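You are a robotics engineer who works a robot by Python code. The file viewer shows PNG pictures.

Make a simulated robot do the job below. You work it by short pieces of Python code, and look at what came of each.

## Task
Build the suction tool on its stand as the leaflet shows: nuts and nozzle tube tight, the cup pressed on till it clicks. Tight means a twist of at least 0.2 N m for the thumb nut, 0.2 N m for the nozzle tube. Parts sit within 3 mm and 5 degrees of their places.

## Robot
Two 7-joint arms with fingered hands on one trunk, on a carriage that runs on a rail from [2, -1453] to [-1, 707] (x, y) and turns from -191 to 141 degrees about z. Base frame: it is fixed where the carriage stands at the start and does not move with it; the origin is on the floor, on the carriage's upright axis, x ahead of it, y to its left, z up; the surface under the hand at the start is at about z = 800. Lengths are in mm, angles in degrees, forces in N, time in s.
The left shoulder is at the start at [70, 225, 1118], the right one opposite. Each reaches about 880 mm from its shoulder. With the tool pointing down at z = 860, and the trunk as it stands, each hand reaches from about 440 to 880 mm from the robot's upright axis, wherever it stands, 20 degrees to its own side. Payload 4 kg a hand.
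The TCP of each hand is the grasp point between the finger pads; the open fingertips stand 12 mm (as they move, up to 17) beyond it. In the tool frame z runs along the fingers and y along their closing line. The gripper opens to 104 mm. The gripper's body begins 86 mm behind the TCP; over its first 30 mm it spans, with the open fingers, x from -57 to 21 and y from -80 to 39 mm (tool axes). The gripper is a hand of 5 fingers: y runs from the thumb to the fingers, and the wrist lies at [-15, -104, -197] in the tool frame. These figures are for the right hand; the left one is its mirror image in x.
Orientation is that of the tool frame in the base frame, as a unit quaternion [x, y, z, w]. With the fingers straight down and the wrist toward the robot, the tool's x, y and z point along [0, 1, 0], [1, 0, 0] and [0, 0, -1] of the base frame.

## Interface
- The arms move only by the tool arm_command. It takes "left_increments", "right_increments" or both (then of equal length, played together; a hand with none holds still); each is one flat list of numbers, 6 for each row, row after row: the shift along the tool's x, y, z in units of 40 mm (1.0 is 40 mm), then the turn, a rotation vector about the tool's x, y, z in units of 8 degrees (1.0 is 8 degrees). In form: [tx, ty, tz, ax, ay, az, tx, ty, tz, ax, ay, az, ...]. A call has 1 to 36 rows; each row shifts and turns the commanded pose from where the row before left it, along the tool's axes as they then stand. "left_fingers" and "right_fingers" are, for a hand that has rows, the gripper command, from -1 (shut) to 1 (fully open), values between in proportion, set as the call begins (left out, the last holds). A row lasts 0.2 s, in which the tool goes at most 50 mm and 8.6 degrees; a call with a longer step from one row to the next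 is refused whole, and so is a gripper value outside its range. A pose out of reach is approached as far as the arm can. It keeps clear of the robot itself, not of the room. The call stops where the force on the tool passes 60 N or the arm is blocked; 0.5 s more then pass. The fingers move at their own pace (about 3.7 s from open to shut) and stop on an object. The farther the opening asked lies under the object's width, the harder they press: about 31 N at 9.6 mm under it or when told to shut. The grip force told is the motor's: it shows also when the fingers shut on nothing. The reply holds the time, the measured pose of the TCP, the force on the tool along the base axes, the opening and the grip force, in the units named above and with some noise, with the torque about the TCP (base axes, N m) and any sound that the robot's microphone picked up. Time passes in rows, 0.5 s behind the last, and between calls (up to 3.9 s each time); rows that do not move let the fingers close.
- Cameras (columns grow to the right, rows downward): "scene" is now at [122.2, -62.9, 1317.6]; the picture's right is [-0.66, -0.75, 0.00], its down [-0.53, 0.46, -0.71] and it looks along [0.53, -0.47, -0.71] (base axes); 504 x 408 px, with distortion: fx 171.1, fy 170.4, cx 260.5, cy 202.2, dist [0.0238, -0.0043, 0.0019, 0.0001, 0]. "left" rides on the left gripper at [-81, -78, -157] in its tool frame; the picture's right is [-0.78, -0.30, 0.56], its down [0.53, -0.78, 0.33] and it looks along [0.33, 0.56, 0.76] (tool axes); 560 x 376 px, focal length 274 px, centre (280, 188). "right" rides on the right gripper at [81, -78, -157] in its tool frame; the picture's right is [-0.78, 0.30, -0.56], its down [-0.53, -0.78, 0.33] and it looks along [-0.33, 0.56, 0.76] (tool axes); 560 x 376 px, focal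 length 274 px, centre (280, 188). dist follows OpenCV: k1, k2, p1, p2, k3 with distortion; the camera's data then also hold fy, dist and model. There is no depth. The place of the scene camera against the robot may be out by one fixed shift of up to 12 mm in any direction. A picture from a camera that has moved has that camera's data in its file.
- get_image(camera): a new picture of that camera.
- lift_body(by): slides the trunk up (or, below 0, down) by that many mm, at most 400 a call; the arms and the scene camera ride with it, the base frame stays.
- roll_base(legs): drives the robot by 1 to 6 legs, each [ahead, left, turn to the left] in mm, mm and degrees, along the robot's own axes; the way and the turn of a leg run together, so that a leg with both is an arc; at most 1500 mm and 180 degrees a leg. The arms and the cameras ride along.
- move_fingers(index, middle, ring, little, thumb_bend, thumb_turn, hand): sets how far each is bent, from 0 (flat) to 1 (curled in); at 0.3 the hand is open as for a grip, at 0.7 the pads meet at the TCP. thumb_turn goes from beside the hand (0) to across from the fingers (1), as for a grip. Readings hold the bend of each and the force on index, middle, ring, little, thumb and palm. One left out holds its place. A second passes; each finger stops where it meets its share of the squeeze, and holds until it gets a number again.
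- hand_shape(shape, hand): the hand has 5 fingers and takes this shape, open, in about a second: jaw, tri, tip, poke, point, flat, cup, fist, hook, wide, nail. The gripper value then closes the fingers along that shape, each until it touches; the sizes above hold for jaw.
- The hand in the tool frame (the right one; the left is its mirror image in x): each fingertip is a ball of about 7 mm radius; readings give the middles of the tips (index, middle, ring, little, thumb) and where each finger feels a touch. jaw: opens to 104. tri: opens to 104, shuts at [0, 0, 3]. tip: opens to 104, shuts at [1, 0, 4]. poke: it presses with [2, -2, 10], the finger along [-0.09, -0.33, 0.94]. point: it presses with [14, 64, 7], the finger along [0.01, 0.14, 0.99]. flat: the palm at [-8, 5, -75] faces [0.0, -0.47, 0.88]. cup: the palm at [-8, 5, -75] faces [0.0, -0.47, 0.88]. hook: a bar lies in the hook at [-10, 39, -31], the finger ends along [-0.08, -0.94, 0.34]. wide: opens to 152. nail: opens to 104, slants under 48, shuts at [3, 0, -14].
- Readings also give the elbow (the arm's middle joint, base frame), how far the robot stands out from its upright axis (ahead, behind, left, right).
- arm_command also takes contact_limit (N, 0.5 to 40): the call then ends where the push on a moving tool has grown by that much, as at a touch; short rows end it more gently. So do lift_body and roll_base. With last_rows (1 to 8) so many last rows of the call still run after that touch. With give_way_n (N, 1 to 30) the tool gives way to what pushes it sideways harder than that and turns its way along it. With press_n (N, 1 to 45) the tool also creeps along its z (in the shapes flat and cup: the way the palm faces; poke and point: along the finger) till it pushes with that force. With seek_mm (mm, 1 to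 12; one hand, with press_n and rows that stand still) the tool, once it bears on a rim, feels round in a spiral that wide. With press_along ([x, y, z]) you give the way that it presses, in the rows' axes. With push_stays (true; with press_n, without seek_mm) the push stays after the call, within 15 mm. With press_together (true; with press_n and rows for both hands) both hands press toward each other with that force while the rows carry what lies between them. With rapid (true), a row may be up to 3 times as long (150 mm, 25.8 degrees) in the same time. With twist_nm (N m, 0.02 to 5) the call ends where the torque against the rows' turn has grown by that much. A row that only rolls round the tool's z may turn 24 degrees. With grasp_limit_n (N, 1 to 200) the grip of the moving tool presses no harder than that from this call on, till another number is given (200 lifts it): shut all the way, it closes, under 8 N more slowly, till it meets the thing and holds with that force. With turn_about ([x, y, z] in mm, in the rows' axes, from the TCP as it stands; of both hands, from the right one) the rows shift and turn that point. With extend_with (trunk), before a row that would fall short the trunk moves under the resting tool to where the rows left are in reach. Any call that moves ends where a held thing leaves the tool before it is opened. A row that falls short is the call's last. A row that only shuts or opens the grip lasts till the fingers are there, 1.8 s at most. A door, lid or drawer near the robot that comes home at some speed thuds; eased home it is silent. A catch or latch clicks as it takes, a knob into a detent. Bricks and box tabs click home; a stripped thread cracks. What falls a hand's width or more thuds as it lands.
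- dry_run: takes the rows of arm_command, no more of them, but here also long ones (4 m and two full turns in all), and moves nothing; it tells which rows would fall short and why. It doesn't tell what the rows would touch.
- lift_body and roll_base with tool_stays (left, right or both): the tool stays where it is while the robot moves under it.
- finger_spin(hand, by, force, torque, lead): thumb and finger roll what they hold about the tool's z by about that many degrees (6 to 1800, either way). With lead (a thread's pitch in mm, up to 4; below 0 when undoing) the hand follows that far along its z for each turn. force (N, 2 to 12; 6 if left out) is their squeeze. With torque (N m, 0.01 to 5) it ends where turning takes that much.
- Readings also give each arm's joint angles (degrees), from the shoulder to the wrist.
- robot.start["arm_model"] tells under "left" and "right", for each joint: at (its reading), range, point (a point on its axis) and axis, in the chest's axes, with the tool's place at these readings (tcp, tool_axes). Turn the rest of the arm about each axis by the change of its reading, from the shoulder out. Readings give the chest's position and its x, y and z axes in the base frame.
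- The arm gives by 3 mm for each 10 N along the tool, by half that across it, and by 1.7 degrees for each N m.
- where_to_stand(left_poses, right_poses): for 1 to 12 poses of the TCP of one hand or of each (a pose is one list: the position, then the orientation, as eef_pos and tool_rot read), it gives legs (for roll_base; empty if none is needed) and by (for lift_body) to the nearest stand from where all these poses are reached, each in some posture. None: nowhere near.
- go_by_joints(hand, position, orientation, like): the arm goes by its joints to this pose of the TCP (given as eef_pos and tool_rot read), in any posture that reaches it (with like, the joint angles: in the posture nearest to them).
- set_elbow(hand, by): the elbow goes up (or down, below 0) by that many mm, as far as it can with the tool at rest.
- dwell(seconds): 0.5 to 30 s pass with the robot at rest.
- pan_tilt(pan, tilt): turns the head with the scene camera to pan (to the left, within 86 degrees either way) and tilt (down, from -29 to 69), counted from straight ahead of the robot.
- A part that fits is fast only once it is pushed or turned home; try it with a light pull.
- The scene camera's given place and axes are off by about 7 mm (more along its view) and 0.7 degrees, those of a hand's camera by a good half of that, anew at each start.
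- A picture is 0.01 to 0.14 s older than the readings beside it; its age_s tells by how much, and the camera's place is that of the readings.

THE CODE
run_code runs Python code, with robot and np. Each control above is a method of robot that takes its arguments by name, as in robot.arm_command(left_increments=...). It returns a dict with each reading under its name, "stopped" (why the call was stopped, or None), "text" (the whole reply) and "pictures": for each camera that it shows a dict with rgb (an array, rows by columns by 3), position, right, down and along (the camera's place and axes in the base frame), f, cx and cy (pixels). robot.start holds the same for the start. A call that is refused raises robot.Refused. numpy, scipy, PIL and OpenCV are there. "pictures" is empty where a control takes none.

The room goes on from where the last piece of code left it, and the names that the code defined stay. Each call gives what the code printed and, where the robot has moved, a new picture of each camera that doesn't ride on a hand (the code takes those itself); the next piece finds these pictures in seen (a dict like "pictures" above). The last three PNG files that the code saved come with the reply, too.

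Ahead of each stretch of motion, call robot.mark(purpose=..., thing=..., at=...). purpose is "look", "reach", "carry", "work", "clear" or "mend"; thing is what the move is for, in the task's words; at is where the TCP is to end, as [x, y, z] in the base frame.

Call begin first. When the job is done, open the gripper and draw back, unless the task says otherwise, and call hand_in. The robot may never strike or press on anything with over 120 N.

Request:
begin()

```text
The code runs in /workdir/runs/start0.
time_s: 0.0
left_eef_pos: [619.3, -82.2, 1221.8]
left_tool_rot: [0.707, 0.707, 0.0, 0.001]
left_ft_force: [-0.1, -0.4, 0.6]
left_wrist_torque: [0.0, -0.02, 0.0]
left_opening: 103.7
left_grip_force: 0.0
left_shape: jaw
left_bend: [0.3, 0.3, 0.3, 0.3, 0.3, 0.97]
left_finger forces: [0.1, 0.1, 0.0, 0.1, 0.0, 0.0]
left_fingertips: [[-6.0, 57.9, 3.1], [10.7, 59.5, 3.6], [27.7, 60.5, -0.1], [43.3, 57.2, -19.0], [0.0, -58.8, 1.4]]
left_joint angles: [121.8, -3.7, -85.0, 51.3, -97.4, 90.9, -125.2]
left_elbow: [354.8, 183.9, 1296.9]
right_eef_pos: [348.7, -401.1, 1096.3]
right_tool_rot: [0.707, 0.707, 0.0, 0.0]
right_ft_force: [1.1, -0.1, 0.6]
right_wrist_torque: [0.03, -0.01, 0.02]
right_opening: 103.6
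right_grip_force: 0.2
right_shape: jaw
right_bend: [0.3, 0.3, 0.3, 0.3, 0.3, 0.97]
right_finger forces: [0.0, 0.0, 0.0, 0.0, 0.0, 0.1]
right_fingertips: [[5.8, 58.5, 2.9], [-11.0, 59.5, 3.6], [-27.8, 59.3, -0.1], [-43.1, 56.8, -19.3], [0.6, -59.6, 2.5]]
right_joint angles: [3.8, 76.3, 47.8, 130.6, 90.1, -107.9, 31.6]
right_elbow: [89.6, -561.2, 1050.7]
trunk travel left (down, up): [-613.0, 327.0]
robot x, y, heading: [-2.3, 2.1, 0.1]
stands out: [696.0, 228.0, 927.0, 1673.0]
chest position: [0.9, -0.1, 1118.6]
chest axes: [[1.0, 0.0, 0.0], [0.0, 1.0, 0.0], [0.0, 0.0, 1.0]]
head pan, tilt: [-41.1, 44.9]
at 0 s; pictures: scene
```

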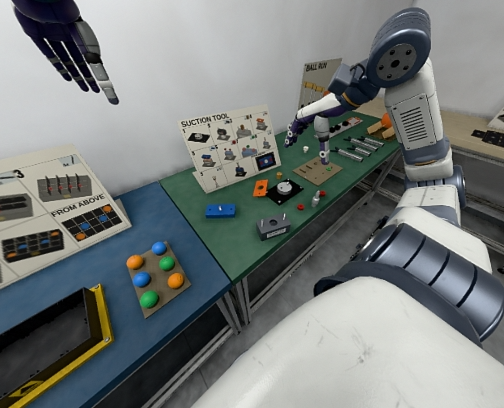

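```python
from PIL import Image
import cv2
print(robot.start.keys())
print(robot.start['arm_model'])
def show(p,name,scale=2,crop=None):
    im=p['rgb']
    if crop: im=im[crop[1]:crop[3],crop[0]:crop[2]]
    Image.fromarray(im).resize((int(im.shape[1]*scale),int(im.shape[0]*scale)),Image.LANCZOS).save(name)
r=robot.get_image(camera='scene');print(r.keys())
s0=r['pictures']['scene'];print({k:v for k,v in s0.items() if k!='rgb'})
show(s0,'a.png',5,(160,80,400,260))
for c in ['left','right']:
    p=robot.get_image(camera=c)['pictures'][c];print({k:v for k,v in p.items() if k!='rgb'})
    show(p,c+'.png')
```

```text
dict_keys(['stopped', 'text', 'time_s', 'left_eef_pos', 'left_tool_rot', 'left_ft_force', 'left_wrist_torque', 'left_opening', 'left_grip_force', 'left_shape', 'left_bend', 'left_finger forces', 'left_fingertips', 'left_joint angles', 'left_elbow', 'right_eef_pos', 'right_tool_rot', 'right_ft_force', 'right_wrist_torque', 'right_opening', 'right_grip_force', 'right_shape', 'right_bend', 'right_finger forces', 'right_fingertips', 'right_joint angles', 'right_elbow', 'trunk travel left (down, up)', 'robot x, y, heading', 'stands out', 'chest position', 'chest axes', 'head pan, tilt', 'pictures', 'arm_model'])
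{'left': {'at': [121.81, -3.74, -84.98, 51.31, -97.39, 90.94, -125.23], 'range': [[-66.0, 170.0], [-23.0, 147.0], [-147.0, 147.0], [2.0, 144.0], [-164.0, 164.0], [-115.0, 115.0], [-172.0, 172.0]], 'point': [[70.0, 155.0, 0.0], [70.0, 225.0, 0.0], [156.5, 218.3, 53.7], [356.3, 182.9, 179.6], [416.9, 110.7, 224.2], [515.0, -67.0, 302.6], [548.1, -67.0, 258.7]], 'axis': [[0.0, -1.0, 0.0], [-0.5271, 0.0, 0.8498], [-0.848, 0.0653, -0.526], [0.5203, -0.0873, -0.8495], [-0.4509, 0.8167, -0.3601], [0.6524, 0.5769, 0.4916], [-0.6018, -0.0001, 0.7987]], 'slides': [False, False, False, False, False, False, False], 'tcp': [619.5, -82.0, 105.3], 'tool_axes': [[-0.0001, 1.0, 0.0], [1.0, 0.0001, -0.0001], [-0.0001, 0.0, -1.0]]}, 'right': {'at': [3.79, 76.26, 47.8, 130.61, 90.11, -107.87, 31.61], 'range': [[-66.0, 170.0], [-23.0, 147.0], [-147.0, 147.0], [2.0, 144.0], [-164.0, 164.0], [-115.0, 115.0], [-172.0, 172.0]], 'point': [[70.0, -155.0, 0.0], [70.0, -225.0, 0.0], [71.6, -324.1, -24.2], [87.8, -558.8, -65.3], [143.5, -524.8, 16.0], [244.1, -416.3, 175.6], [277.2, -416.2, 131.6]], 'axis': [[0.0, -1.0, 0.0], [-0.9978, 0.0, -0.066], [0.0157, -0.9714, -0.237], [-0.7822, -0.1596, 0.6022], [0.4626, 0.4987, 0.733], [0.4188, -0.8517, 0.3151], [0.6018, 0.0004, -0.7987]], 'slides': [False, False, False, False, False, False, False], 'tcp': [348.6, -401.2, -21.7], 'tool_axes': [[-0.0003, 1.0, 0.0003], [1.0, 0.0003, 0.0], [0.0, 0.0003, -1.0]]}}
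dict_keys(['stopped', 'text', 'taken', 'pictures'])
{'position': array([ 122.2,  -62.9, 1317.6]), 'right': array([-0.6571, -0.7538,  0.    ]), 'down': array([-0.5324,  0.4641, -0.7079]), 'along': array([ 0.5336, -0.4652, -0.7063]), 'f': 171.1, 'cx': 260.5, 'cy': 202.2, 'fy': 170.4, 'dist': array([ 0.0238, -0.0043,  0.0019,  0.0001,  0.    ]), 'model': 'radial', 'age_s': 0.028}
{'position': array([ 541.6, -163.1, 1381.1]), 'right': array([-0.2957, -0.7754, -0.5579]), 'down': array([-0.7766,  0.5351, -0.3322]), 'along': array([ 0.5562,  0.335 , -0.7605]), 'f': 274.1, 'cx': 280.0, 'cy': 188.0, 'age_s': 0.022}
{'position': array([ 270.8, -319.6, 1254.1]), 'right': array([ 0.2964, -0.777 ,  0.5553]), 'down': array([-0.7775, -0.5339, -0.3322]), 'along': array([ 0.5547, -0.3333, -0.7624]), 'f': 274.1, 'cx': 280.0, 'cy': 188.0, 'age_s': 0.017}
at 0 s; pictures: a.png, left.png, right.png
```

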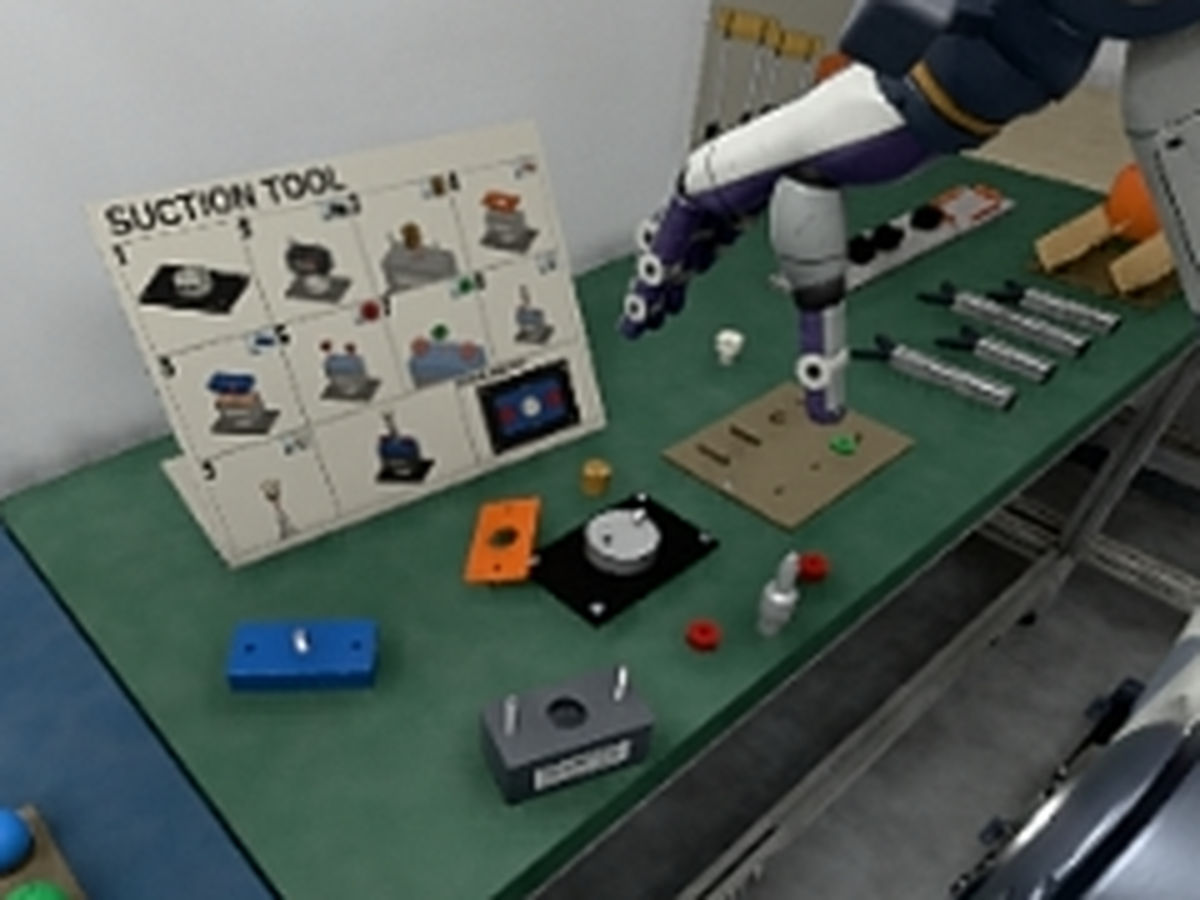

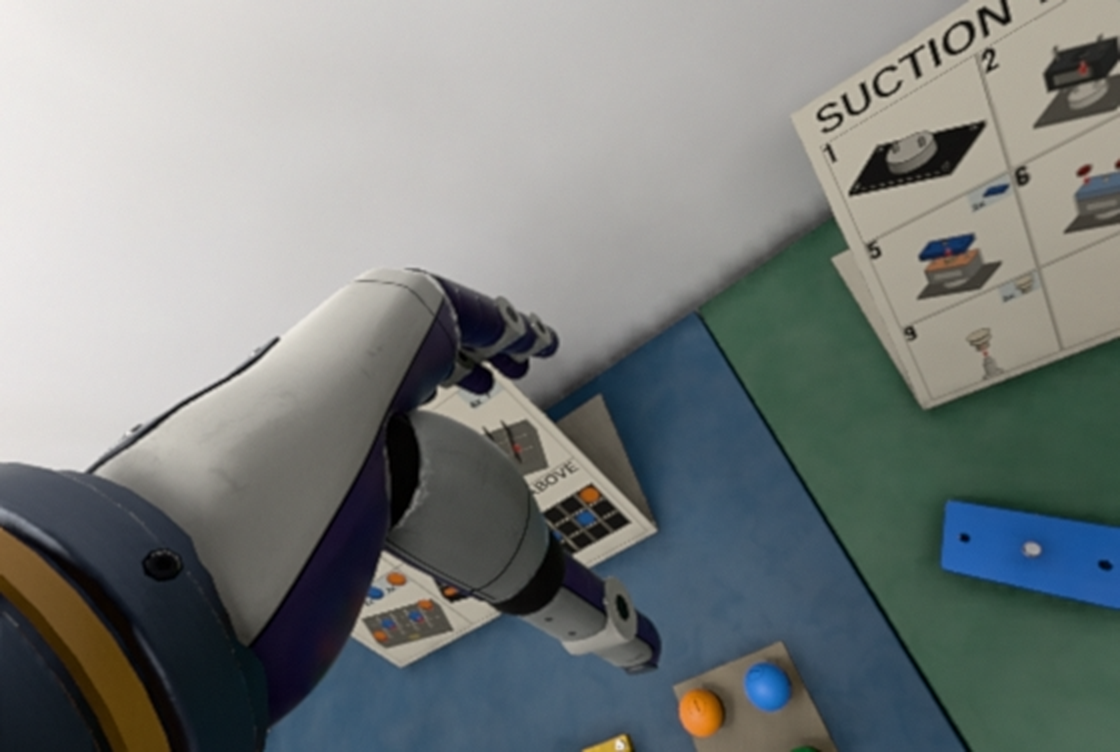

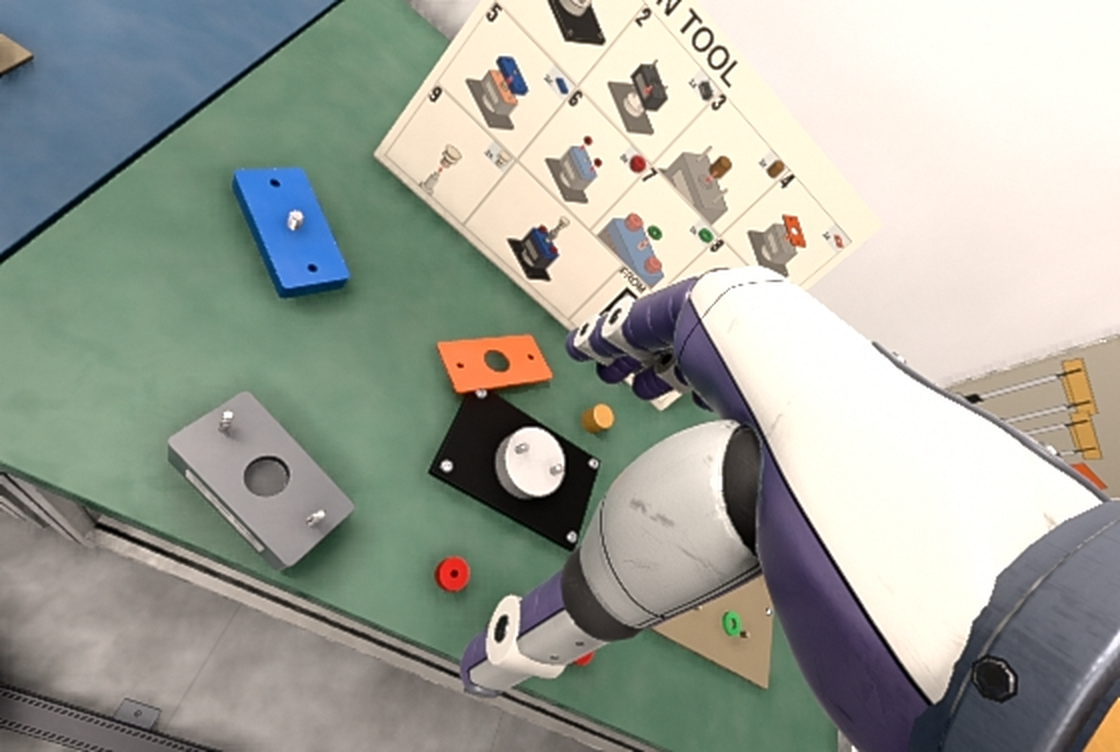

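```python
def snap(c,n=6):
    ps=[robot.get_image(camera=c)['pictures'][c] for i in range(n)]
    p=dict(ps[-1]); p['rgb']=np.mean([q['rgb'].astype(float) for q in ps],0).round().astype(np.uint8)
    for k in ['position','right','down','along']:
        p[k]=np.mean([q[k] for q in ps],0)
    return p
R0=snap('right',12);L0=snap('left',12);S0=snap('scene',12)
def ray(p,u,v):
    if 'dist' in p:
        K=np.array([[p['f'],0,p['cx']],[0,p['fy'],p['cy']],[0,0,1]])
        x,y=cv2.undistortPoints(np.array([[[u,v]]],float),K,np.array(p['dist']))[0,0]
    else: x,y=(u-p['cx'])/p['f'],(v-p['cy'])/p['f']
    d=x*np.array(p['right'])+y*np.array(p['down'])+np.array(p['along'])
    return np.array(p['position']),d/np.linalg.norm(d)
def onz(p,u,v,z):
    o,d=ray(p,u,v);return o+d*(z-o[2])/d[2]
def proj(p,X):
    X=np.atleast_2d(X)-p['position']
    c=np.stack([X@p['right'],X@p['down'],X@p['along']],-1)
    x,y=c[...,0]/c[...,2],c[...,1]/c[...,2]
    if 'dist' in p:
        k1,k2,p1,p2,k3=p['dist'];r2=x*x+y*y;f=1+k1*r2+k2*r2*r2+k3*r2**3
        x,y=x*f+2*p1*x*y+p2*(r2+2*x*x),y*f+p1*(r2+2*y*y)+2*p2*x*y
        return np.stack([x*p['f']+p['cx'],y*p['fy']+p['cy']],-1)
    return np.stack([x*p['f']+p['cx'],y*p['f']+p['cy']],-1)
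def tri(obs):
    A=np.zeros((3,3));b=np.zeros(3);rs=[]
    for p,u,v in obs:
        o,d=ray(p,u,v);M=np.eye(3)-np.outer(d,d);A+=M;b+=M@o;rs.append((o,M))
    X=np.linalg.solve(A,b)
    return X.round(1),[round(float(np.linalg.norm(M@(X-o))),1) for o,M in rs]
def rect(p,src,W,H,name):
    Hm=cv2.getPerspectiveTransform(np.float32(src),np.float32([[0,0],[W,0],[W,H],[0,H]]))
    Image.fromarray(cv2.warpPerspective(p['rgb'],Hm,(W,H),flags=cv2.INTER_LANCZOS4)).save(name)
show(R0,'a.png',6,(180,0,450,170))
show(L0,'b.png',6,(390,0,560,210))
show(R0,'c.png',4,(70,70,400,350))
```

```text
at 0 s; pictures: a.png, b.png, c.png
```

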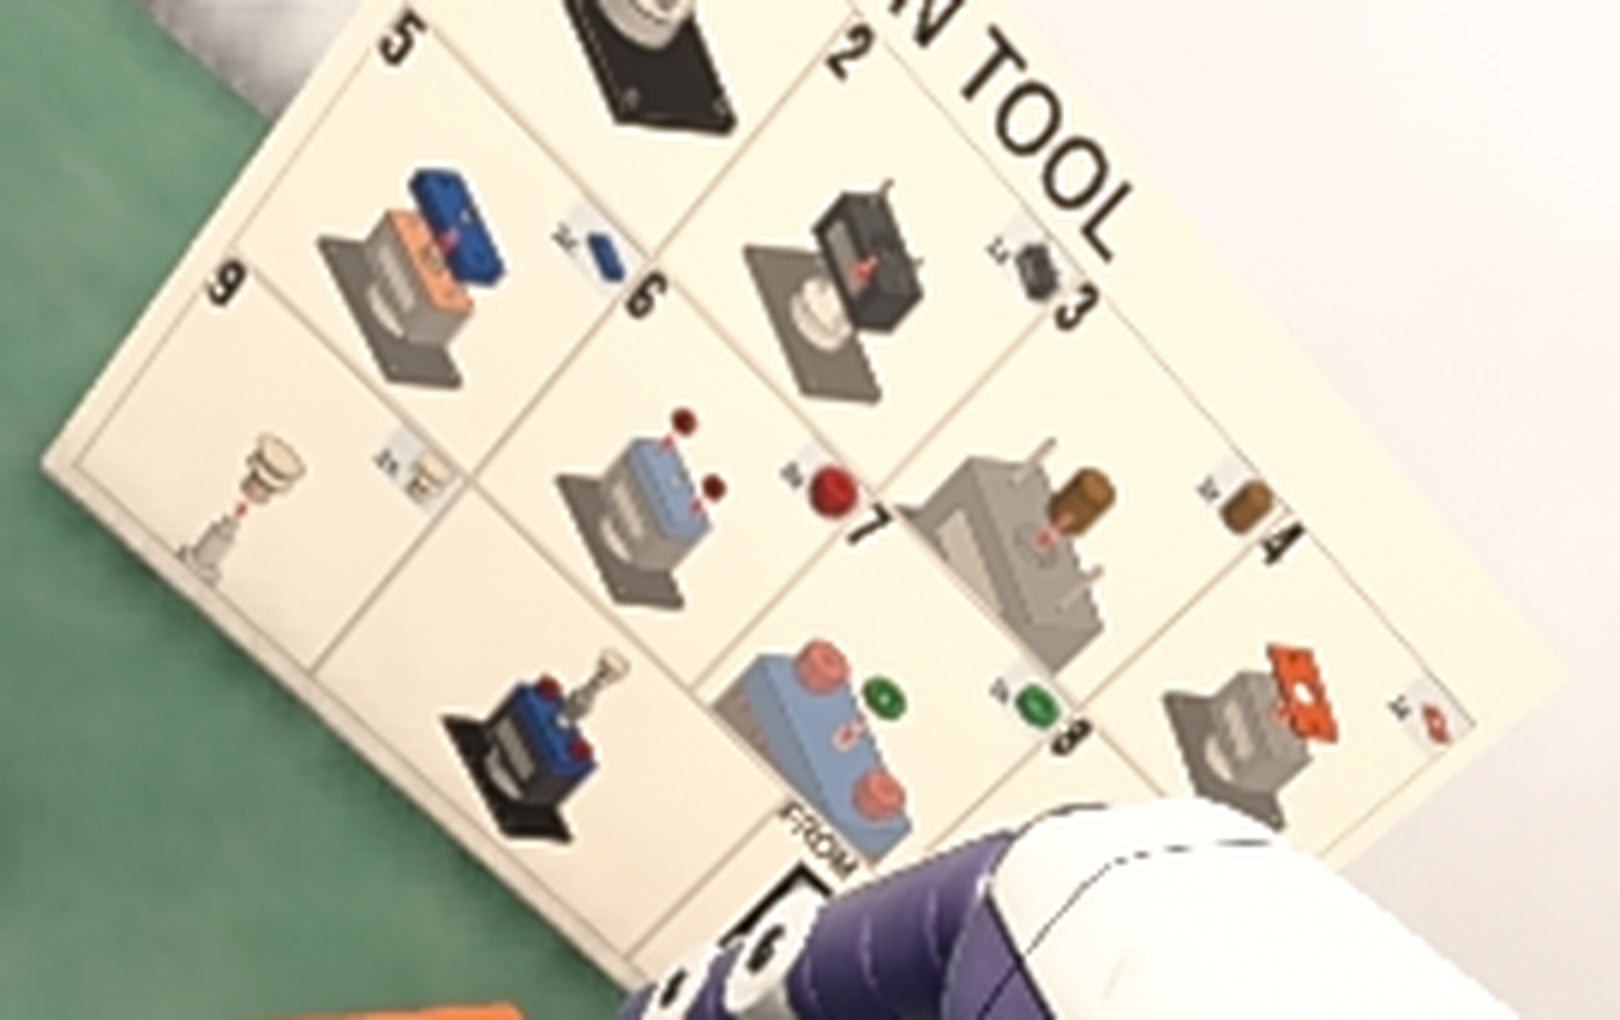

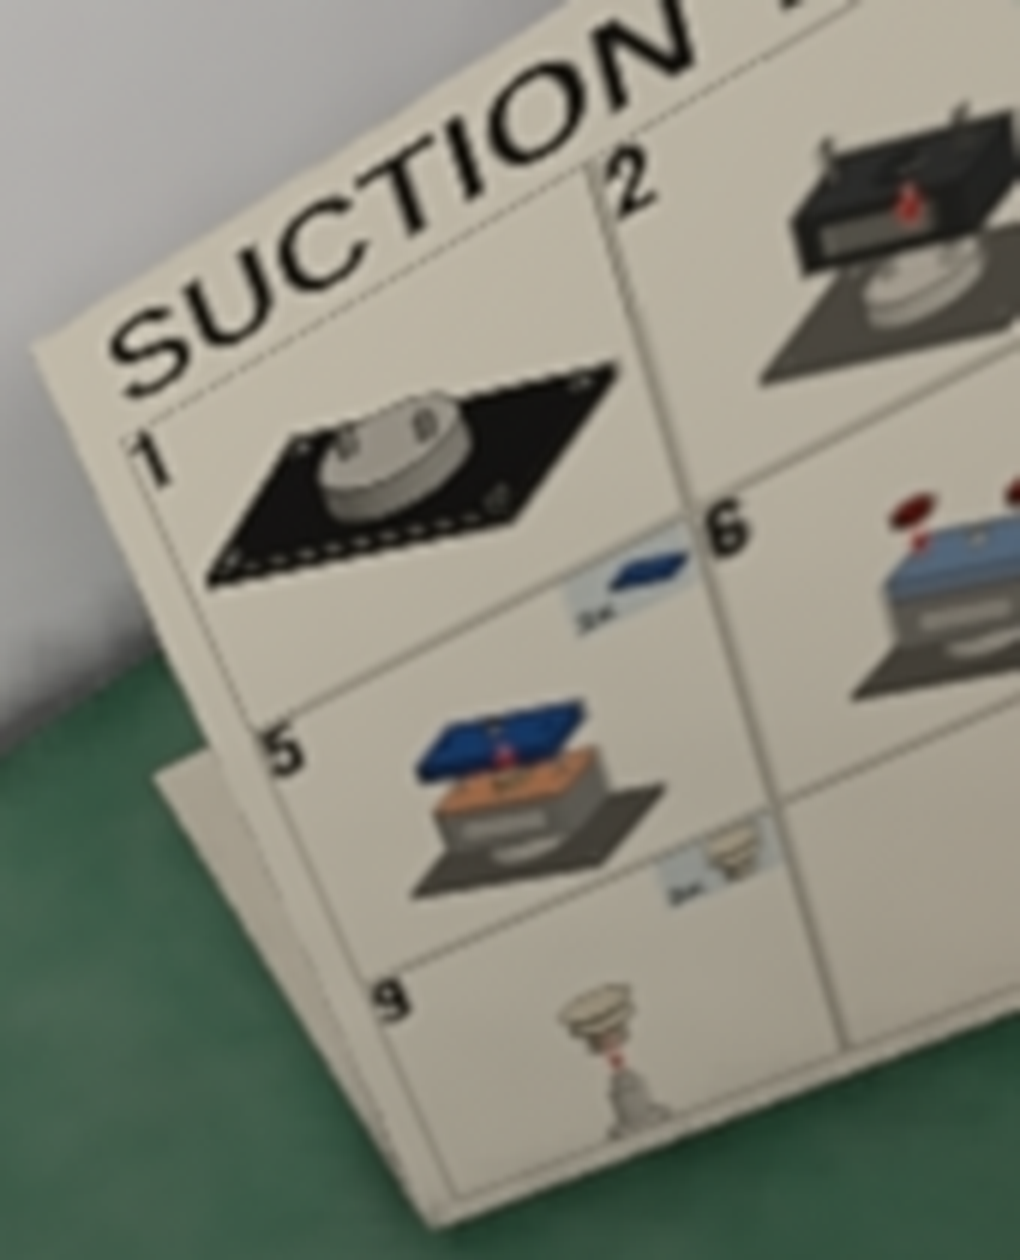

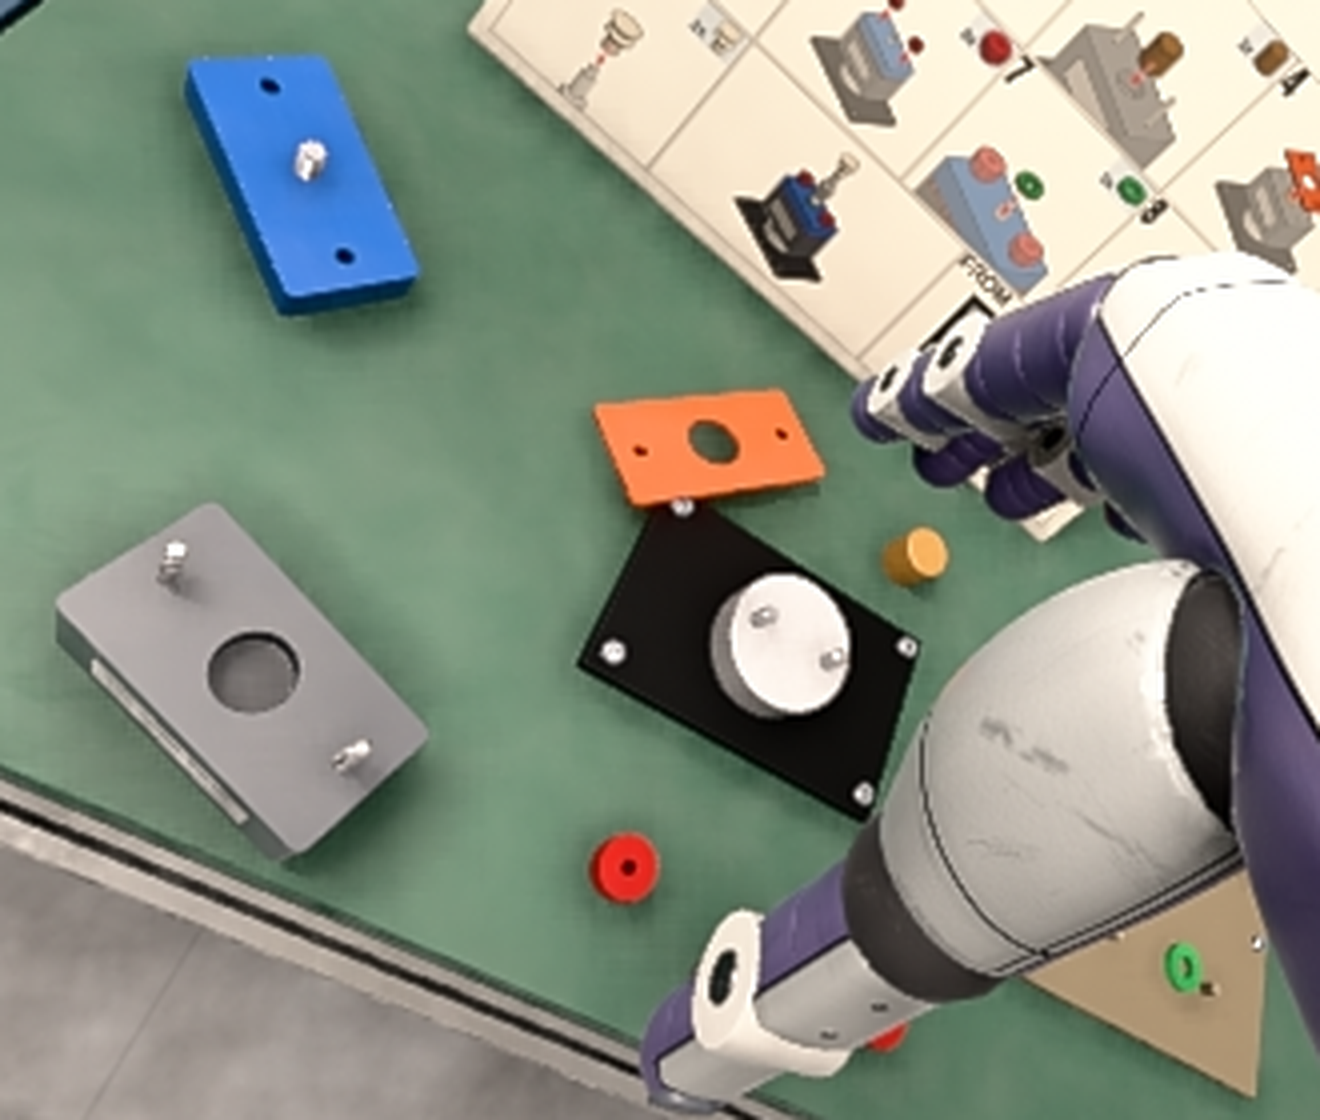

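```python
from PIL import ImageDraw
def zoom(p,name,crop,scale,step=10,pts=None):
    im=p['rgb'][crop[1]:crop[3],crop[0]:crop[2]]
    I=Image.fromarray(im).resize((int(im.shape[1]*scale),int(im.shape[0]*scale)),Image.LANCZOS)
    d=ImageDraw.Draw(I)
    for u in range((crop[0]//step+1)*step,crop[2],step):
        x=(u-crop[0]+.5)*scale; d.line([x,0,x,8],fill=(255,255,0)); d.text((x+2,8),str(u),fill=(255,255,0))
    for v in range((crop[1]//step+1)*step,crop[3],step):
        y=(v-crop[1]+.5)*scale; d.line([0,y,8,y],fill=(255,255,0)); d.text((10,y-5),str(v),fill=(255,255,0))
    if pts is not None:
        for u,v in proj(p,np.array(pts,float)):
            x=(u-crop[0]+.5)*scale;y=(v-crop[1]+.5)*scale
            d.ellipse([x-1.5,y-1.5,x+1.5,y+1.5],fill=(255,0,255))
    I.save(name)
def ortho(p,z,xr,yr,s,name,grid=20,pts=None):
    # top view: up = +x, right = -y
    xs=np.arange(xr[1],xr[0],-1/s);ys=np.arange(yr[1],yr[0],-1/s)
    X,Y=np.meshgrid(xs,ys,indexing='ij')
    uv=proj(p,np.stack([X,Y,np.full_like(X,z)],-1)).astype(np.float32)
    im=cv2.remap(p['rgb'],uv[...,0],uv[...,1],cv2.INTER_CUBIC)
    I=Image.fromarray(im);d=ImageDraw.Draw(I,'RGBA')
    for x in range(int(np.ceil(xr[0]/grid))*grid,int(xr[1]),grid):
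        r=(xr[1]-x)*s;d.line([0,r,I.width,r],fill=(255,255,255,60));d.text((2,r),str(x),fill=(255,255,0))
    for y in range(int(np.ceil(yr[0]/grid))*grid,int(yr[1]),grid):
        c=(yr[1]-y)*s;d.line([c,0,c,I.height],fill=(255,255,255,60));d.text((c+2,2),str(y),fill=(255,255,0))
    if pts is not None:
        for q in pts:
            r=(xr[1]-q[0])*s;c=(yr[1]-q[1])*s;d.ellipse([c-2,r-2,c+2,r+2],fill=(255,0,255))
    if name:I.save(name)
    return I
ortho(R0,800,(220,720),(-820,-150),2,'a.png',50)
ortho(S0,800,(220,720),(-820,-150),2,'b.png',50)
zoom(S0,'c.png',(195,135,350,250),9)
```

```text
at 0 s; pictures: a.png, b.png, c.png
```

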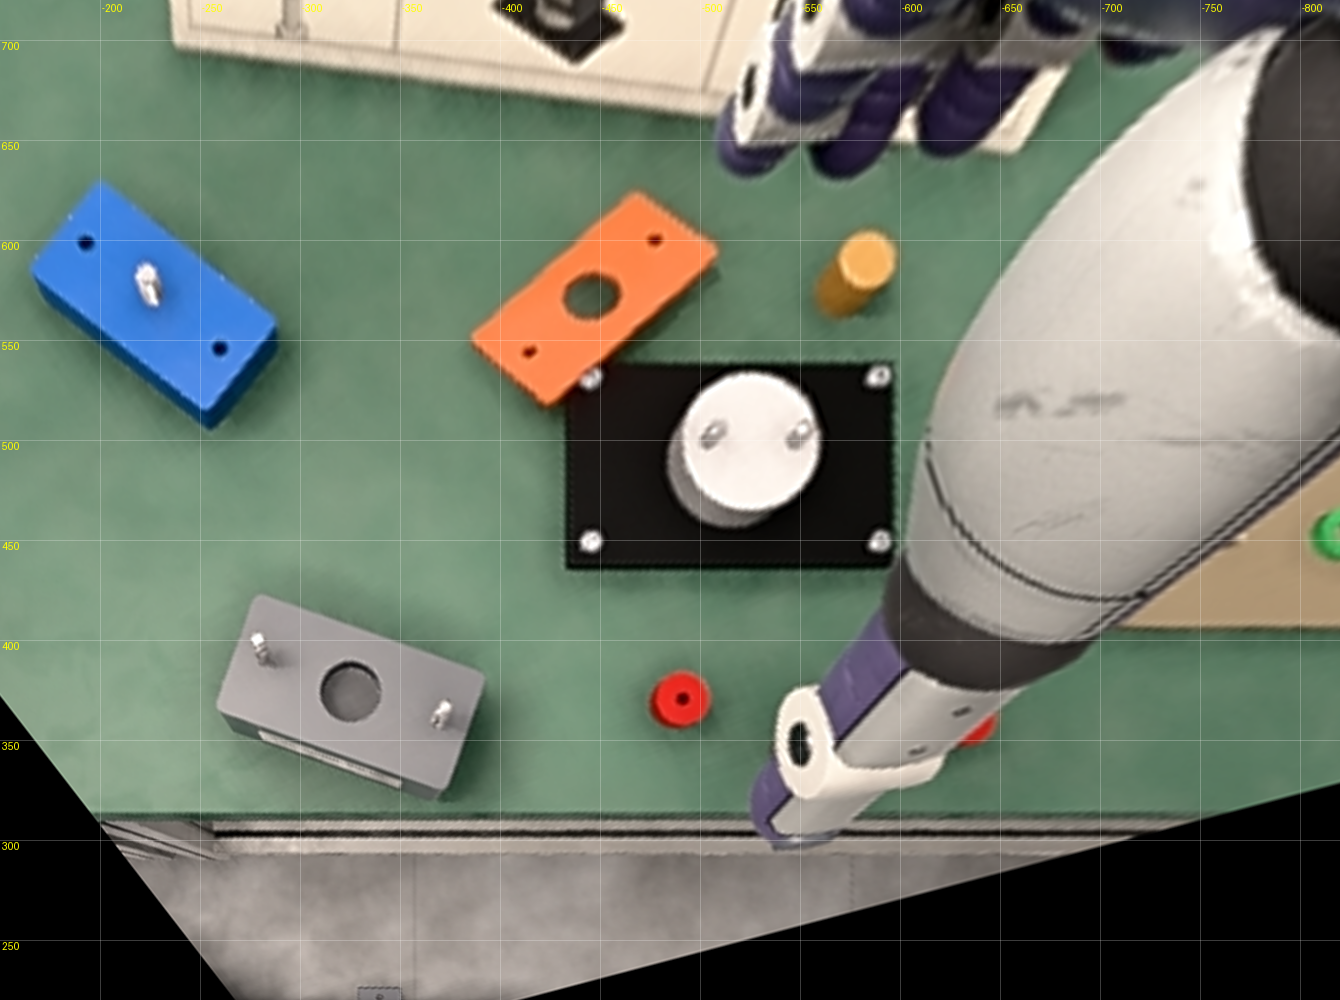

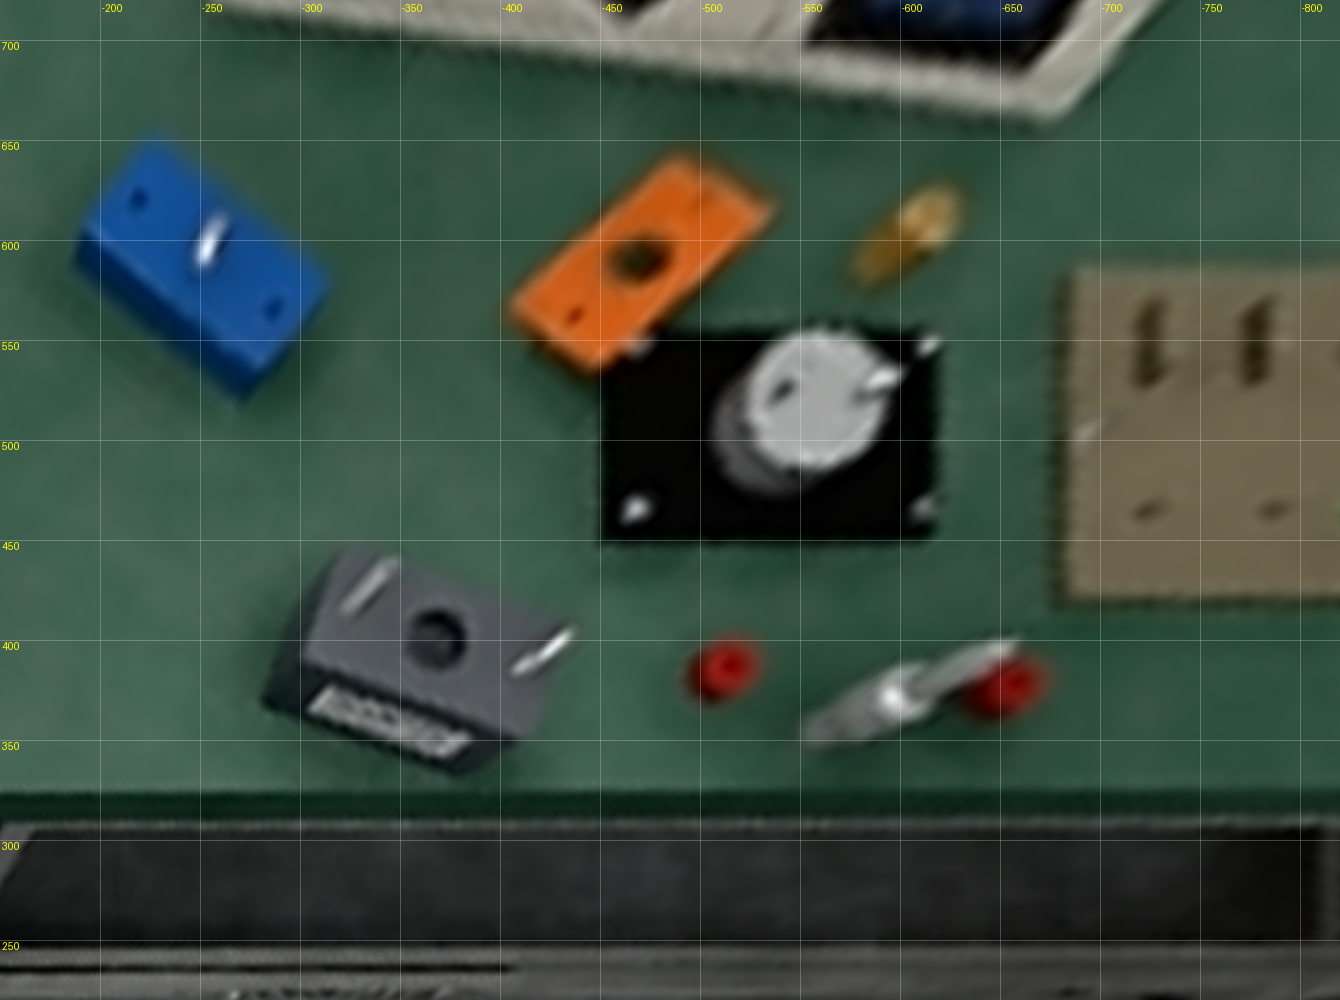

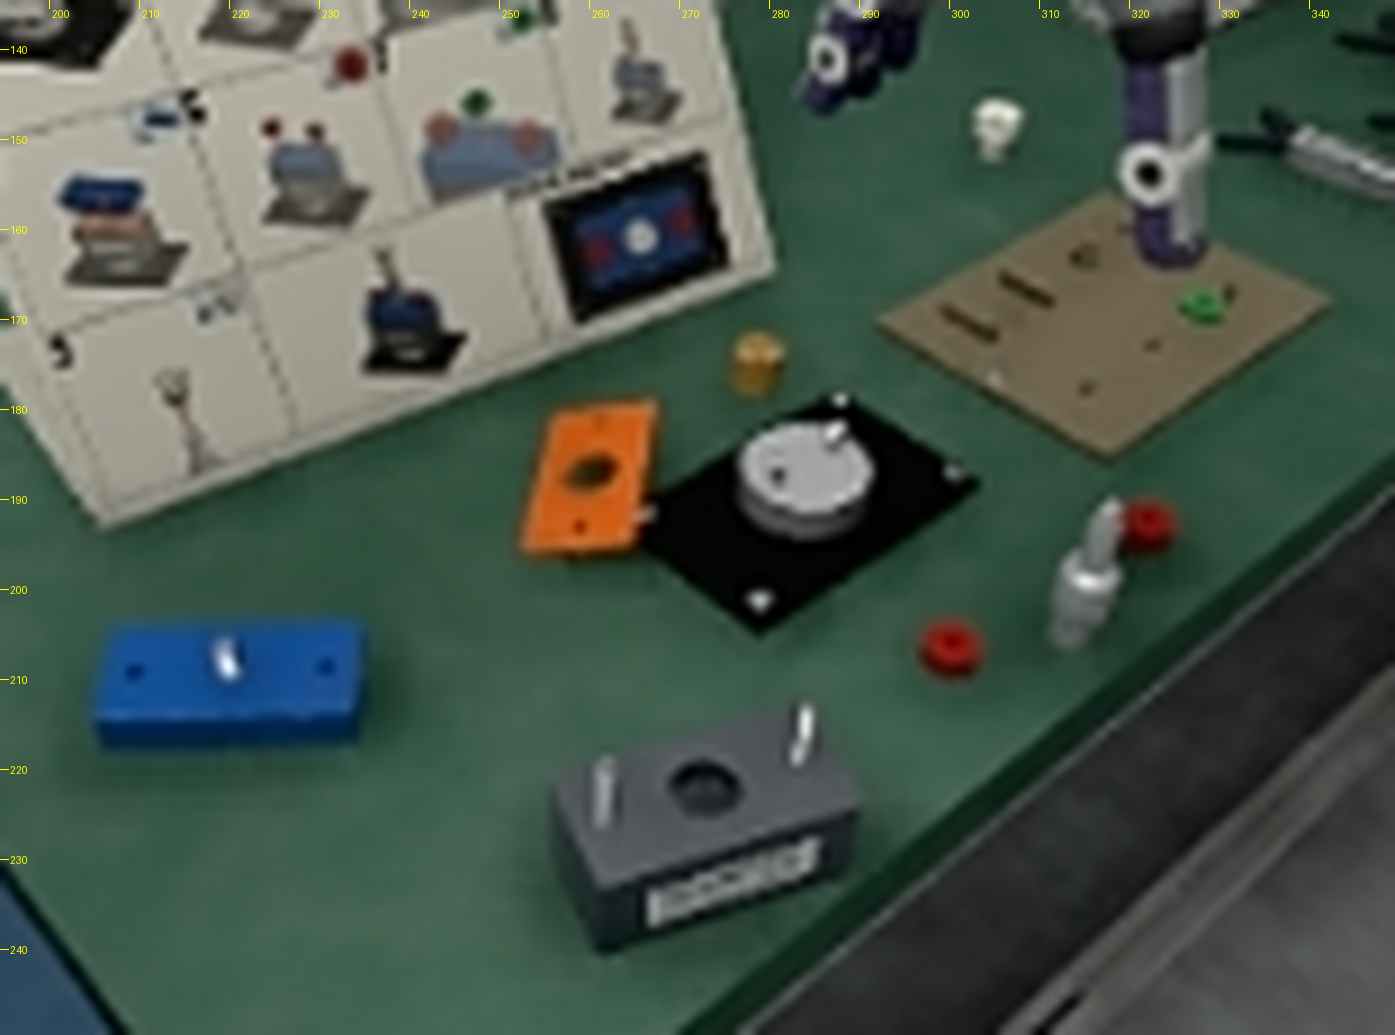

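```python
from scipy.spatial.transform import Rotation as Rot, Slerp
Rdown=np.array([[0,1,0],[1,0,0],[0,0,-1]],float)
def RR(yaw=0,pitch=0,roll=0):
    # pitch>0: fingers lean forward (away from wrist), about the horizontal axis across the closing line
    return Rot.from_euler('z',yaw,degrees=True).as_matrix()@Rot.from_euler('y',-pitch,degrees=True).as_matrix()@Rot.from_euler('x',roll,degrees=True).as_matrix()@Rdown
def Q(R): return list(Rot.from_matrix(R).as_quat())
last=dict(robot.start)
def pose(h='right'): return np.array(last[h+'_eef_pos'],float),Rot.from_quat(last[h+'_tool_rot']).as_matrix()
def torows(P,Rs):
    out=[]
    for i in range(1,len(P)):
        out+=list(Rs[i-1].T@(P[i]-P[i-1])/40)+list(Rot.from_matrix(Rs[i-1].T@Rs[i]).as_rotvec(degrees=True)/8)
    return [float(x) for x in out]
for i in range(4):
    p=robot.get_image(camera='right')['pictures']['right'];print(p['position'],p['right'],p['along'])
print('cup',onz(S0,304.6,151.5,800),'ring',onz(S0,328,168,806),'tube',onz(S0,313,205,800))
p,R=pose()
for nm,X,yaw in [('body',[368,-325,825],-19.5),('stand',[487,-515,850],0),('standhi',[487,-515,1030],0),('filter',[575,-570,820],0),('gasket',[572,-446,812],42),('cover',[565,-228,815],-38),('nut1',[370,-490,812],0),('nut2',[360,-630,812],0),('tube',[345,-545,840],0),('ring',[455,-820,815],-45),('cup',[640,-900,820],-45)]:
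    r=robot.dry_run(right_increments=torows([p,np.array(X,float)],[R,RR(yaw)]))
    print(nm,r['text'])
print(r.keys())
```

```text
[ 270.8 -319.6 1254.1] [ 0.2964 -0.777   0.5553] [ 0.5547 -0.3333 -0.7624]
[ 270.8 -319.6 1254.1] [ 0.2964 -0.777   0.5553] [ 0.5547 -0.3333 -0.7624]
[ 270.8 -319.6 1254.1] [ 0.2964 -0.777   0.5553] [ 0.5547 -0.3333 -0.7624]
[ 270.8 -319.6 1254.1] [ 0.2964 -0.777   0.5553] [ 0.5547 -0.3333 -0.7624]
cup [ 667.81517593 -894.48734642  800.        ] ring [ 468.41202358 -837.24608217  806.        ] tube [ 355.70838553 -559.33314504  800.        ]
body right hand would fall short: row 1 (row 1: joint 4 at its end (1 is at the shoulder); short by 170.0 mm and 12.0 degrees; the last pose is in reach with the trunk moved by 50.0 mm; with extend_with the robot looks for a place from which the rows are in reach)
right fingertips at the last pose, as now bent (base frame): [[425.0, -339.0, 822.0], [420.0, -355.0, 821.0], [414.0, -371.0, 825.0], [407.0, -385.0, 844.0], [312.0, -305.0, 823.0]]
stand every row is in reach
right fingertips at the last pose, as now bent (base frame): [[545.0, -509.0, 847.0], [546.0, -526.0, 846.0], [546.0, -543.0, 850.0], [544.0, -558.0, 869.0], [428.0, -515.0, 848.0]]
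standhi every row is in reach
right fingertips at the last pose, as now bent (base frame): [[545.0, -509.0, 1027.0], [546.0, -526.0, 1026.0], [546.0, -543.0, 1030.0], [544.0, -558.0, 1049.0], [428.0, -515.0, 1028.0]]
filter every row is in reach
right fingertips at the last pose, as now bent (base frame): [[633.0, -564.0, 817.0], [634.0, -581.0, 816.0], [634.0, -598.0, 820.0], [632.0, -613.0, 839.0], [516.0, -570.0, 818.0]]
gasket every row is in reach
right fingertips at the last pose, as now bent (base frame): [[611.0, -403.0, 809.0], [623.0, -415.0, 808.0], [634.0, -427.0, 812.0], [643.0, -440.0, 831.0], [528.0, -485.0, 810.0]]
cover every row is in reach
right fingertips at the last pose, as now bent (base frame): [[614.0, -259.0, 812.0], [605.0, -273.0, 811.0], [594.0, -286.0, 815.0], [583.0, -297.0, 834.0], [518.0, -192.0, 813.0]]
nut1 every row is in reach
right fingertips at the last pose, as now bent (base frame): [[428.0, -484.0, 809.0], [429.0, -501.0, 808.0], [429.0, -518.0, 812.0], [427.0, -533.0, 831.0], [311.0, -490.0, 810.0]]
nut2 every row is in reach
right fingertips at the last pose, as now bent (base frame): [[418.0, -624.0, 809.0], [419.0, -641.0, 808.0], [419.0, -658.0, 812.0], [417.0, -673.0, 831.0], [301.0, -630.0, 810.0]]
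tube every row is in reach
right fingertips at the last pose, as now bent (base frame): [[403.0, -539.0, 837.0], [404.0, -556.0, 836.0], [404.0, -573.0, 840.0], [402.0, -588.0, 859.0], [286.0, -545.0, 838.0]]
ring every row is in reach
right fingertips at the last pose, as now bent (base frame): [[500.0, -857.0, 812.0], [489.0, -869.0, 811.0], [477.0, -881.0, 815.0], [465.0, -891.0, 834.0], [413.0, -778.0, 813.0]]
cup right hand would fall short: row 1 (row 1: the arm is stretched; short by 144.0 mm and 10.0 degrees; no clear posture reaches the last pose from here; with extend_with the robot looks for a place from which the rows are in reach)
right fingertips at the last pose, as now bent (base frame): [[685.0, -937.0, 816.0], [674.0, -949.0, 815.0], [662.0, -961.0, 819.0], [650.0, -971.0, 838.0], [598.0, -858.0, 818.0]]
dict_keys(['stopped', 'text', 'right hand would fall short', 'right fingertips at the last pose, as now bent (base frame)', 'pictures'])
at 0 s; pictures: scene
```

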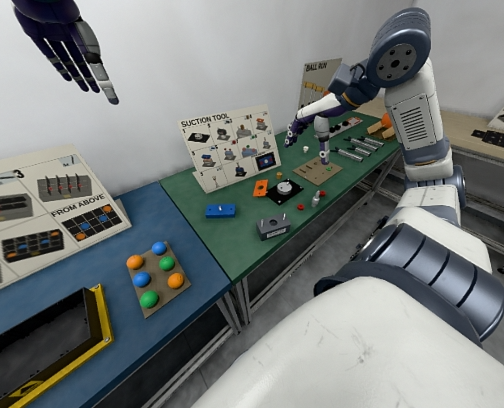

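```python
from scipy.interpolate import PchipInterpolator
log=[]
def upd(r,quiet=False,full=False):
    last.update({k:v for k,v in r.items() if k!='pictures'});log.append({k:v for k,v in r.items() if k!='pictures'})
    if full: print(r['text'])
    elif not quiet:
        skip=('left_','right_tool_rot','right_elbow','trunk','robot x','stands','chest','head pan','right_shape')
        p,R=pose();e=Rot.from_matrix(R@Rdown.T).as_euler('ZYX',degrees=True)
        print(' | '.join(l.replace('right_','') for l in r['text'].split('\n') if not l.startswith(skip)),'| yaw,pitch,roll',np.round(e*[1,-1,1],2),'| stopped',r['stopped'])
    return r
def plan(way,start=None,v=32,w=6.5,rad=40,nmin=2):
    p0,R0_=start if start is not None else pose()
    Ps=[p0]+[np.array(a,float) for a,b in way];Rs=[R0_]+[b for a,b in way]
    seg=[max(np.linalg.norm(Ps[i+1]-Ps[i])/v,Rot.from_matrix(Rs[i].T@Rs[i+1]).magnitude()*180/np.pi/w,1e-3) for i in range(len(way))]
    T=np.r_[0,np.cumsum(seg)];sl=Slerp(T,Rot.from_matrix(np.array(Rs)));Ps=np.array(Ps)
    def lin(t): return np.array([np.interp(t,T,Ps[:,k]) for k in range(3)])
    def pos(t):
        for i in range(1,len(T)-1):
            b=min(rad/v,seg[i-1]*.5,seg[i]*.5)
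            if abs(t-T[i])<b:
                s=(t-T[i]+b)/(2*b);return (1-s)**2*lin(T[i]-b)+2*s*(1-s)*Ps[i]+s*s*lin(T[i]+b)
        return lin(t)
    n=max(nmin,int(np.ceil(T[-1]+1.8)))
    vel=np.array([min(1,(i+.6)/2.2,(n-i-.4)/2.2) for i in range(n)]);ts=np.r_[0,np.cumsum(vel)]/vel.sum()*T[-1];ts[-1]=T[-1]
    return torows([pos(t) for t in ts],list(sl(np.clip(ts,0,T[-1])).as_matrix()))
def go(way,v=32,w=6.5,rad=40,check=True,hold=0,nmin=2,start=None,**kw):
    rows=plan(way,start,v,w,rad,nmin)+[0.]*6*hold
    if check:
        d=robot.dry_run(right_increments=rows)
        if 'every row is in reach' not in d['text']: raise Exception(d['text'])
    r=upd(robot.arm_command(right_increments=rows,**kw))
    print('   rows',len(rows)//6,'err',(pose()[0]-np.array(way[-1][0])).round(1))
    return r
views={}
def look(name,n=8,save=True):
    p=snap('right',n);p['tcp'],p['R']=pose();p['tips']=np.array(last['right_fingertips']);views[name]=p
    if save: show(p,'v.png',2.5)
    return p
R0['tcp'],R0['R']=pose();views['v0']=R0
robot.mark(purpose='reach',thing='grey body',at=[366,-325,950])
upd(robot.lift_body(by=120,tool_stays='right'),full=True)
go([([366,-325,950],RR(-19.5))])
look('v1');
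```

```text
time_s: 2.3
left_eef_pos: [620.2, -81.4, 1344.2]
left_tool_rot: [0.707, 0.707, 0.0, 0.001]
left_ft_force: [0.1, -0.3, 0.3]
left_wrist_torque: [-0.01, 0.01, -0.02]
left_opening: 103.7
left_grip_force: 0.1
left_shape: jaw
left_bend: [0.3, 0.3, 0.3, 0.3, 0.3, 0.97]
left_finger forces: [0.1, 0.0, 0.0, 0.0, 0.1, 0.1]
left_fingertips: [[-6.0, 57.9, 3.1], [10.7, 59.5, 3.6], [27.7, 60.5, -0.1], [43.3, 57.2, -19.0], [0.0, -58.8, 1.4]]
left_joint angles: [121.7, -3.7, -84.9, 51.4, -97.5, 91.0, -125.2]
left_elbow: [357.9, 184.6, 1420.3]
right_eef_pos: [348.7, -401.3, 1095.9]
right_tool_rot: [0.707, 0.707, 0.0, 0.0]
right_ft_force: [-0.2, -0.7, -0.6]
right_wrist_torque: [-0.01, 0.03, -0.02]
right_opening: 103.6
right_grip_force: 0.1
right_shape: jaw
right_bend: [0.3, 0.3, 0.3, 0.3, 0.3, 0.97]
right_finger forces: [0.0, 0.1, 0.1, 0.1, 0.0, 0.1]
right_fingertips: [[5.8, 58.5, 2.9], [-11.0, 59.5, 3.6], [-27.8, 59.3, -0.1], [-43.1, 56.8, -19.3], [0.6, -59.6, 2.5]]
right_joint angles: [-8.7, 54.1, 47.2, 139.9, 70.8, -105.5, 20.8]
right_elbow: [55.3, -509.5, 1051.5]
trunk travel left (down, up): [-733.0, 207.0]
robot x, y, heading: [-2.3, 2.1, 0.1]
stands out: [696.0, 228.0, 927.0, 1673.0]
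chest position: [0.6, -0.6, 1239.1]
chest axes: [[1.0, 0.0, 0.0], [0.0, 1.0, 0.0], [0.0, 0.0, 1.0]]
head pan, tilt: [-41.1, 44.9]
Traceback (most recent call last):
  File "code5", line 43, in <module>
    go([([366,-325,950],RR(-19.5))])
    ~~^^^^^^^^^^^^^^^^^^^^^^^^^^^^^^
  File "code5", line 31, in go
    if 'every row is in reach' not in d['text']: raise Exception(d['text'])
                                                 ^^^^^^^^^^^^^^^^^^^^^^^^^^
Exception: right hand would fall short: row 3, 4, 5, 6, 7 (row 3: joint 4 at its end (1 is at the shoulder); short by 23.0 mm and 3.0 degrees; the last pose is in reach with the trunk moved by 50.0 mm; with extend_with the robot looks for a place from which the rows are in reach)
right fingertips at the last pose, as now bent (base frame): [[422.0, -339.0, 947.0], [418.0, -355.0, 946.0], [412.0, -371.0, 950.0], [405.0, -384.0, 969.0], [310.0, -305.0, 948.0]]
at 2 s; pictures: scene
```

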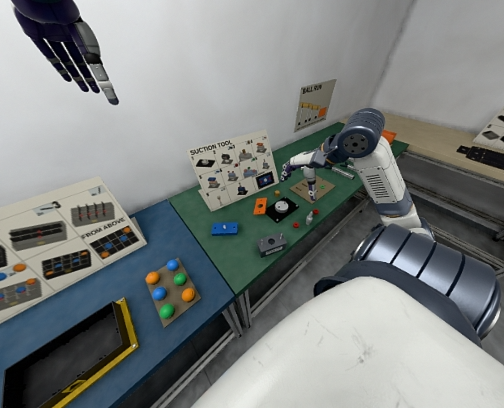

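```python
S1=snap('scene',8)
look('v0b',save=False)
robot.mark(purpose='reach',thing='grey body',at=[364,-326,905])
go([([385,-385,985],RR(-12))])
p=look('v1');show(p,'a.png',2.5)
```

```text
time_s: 3.9 | eef_pos: [383.8, -384.4, 985.7] | ft_force: [0.4, -1.1, -0.5] | wrist_torque: [0.03, 0.0, 0.01] | opening: 103.6 | grip_force: 0.0 | bend: [0.3, 0.3, 0.3, 0.3, 0.3, 0.97] | finger forces: [0.0, 0.1, 0.0, 0.0, 0.0, 0.1] | fingertips: [[5.8, 58.5, 2.9], [-11.0, 59.5, 3.6], [-27.8, 59.3, -0.1], [-43.1, 56.8, -19.3], [0.6, -59.6, 2.5]] | joint angles: [-17.7, 49.2, 26.7, 140.0, 43.1, -90.4, 32.9] | right joints allow a turn about the tool's z of: [40.0, -230.0] | yaw,pitch,roll [-12.02  -0.18   0.14] | stopped None
   rows 6 err [-1.2  0.6  0.7]
at 4 s; pictures: scene, v.png, a.png
```

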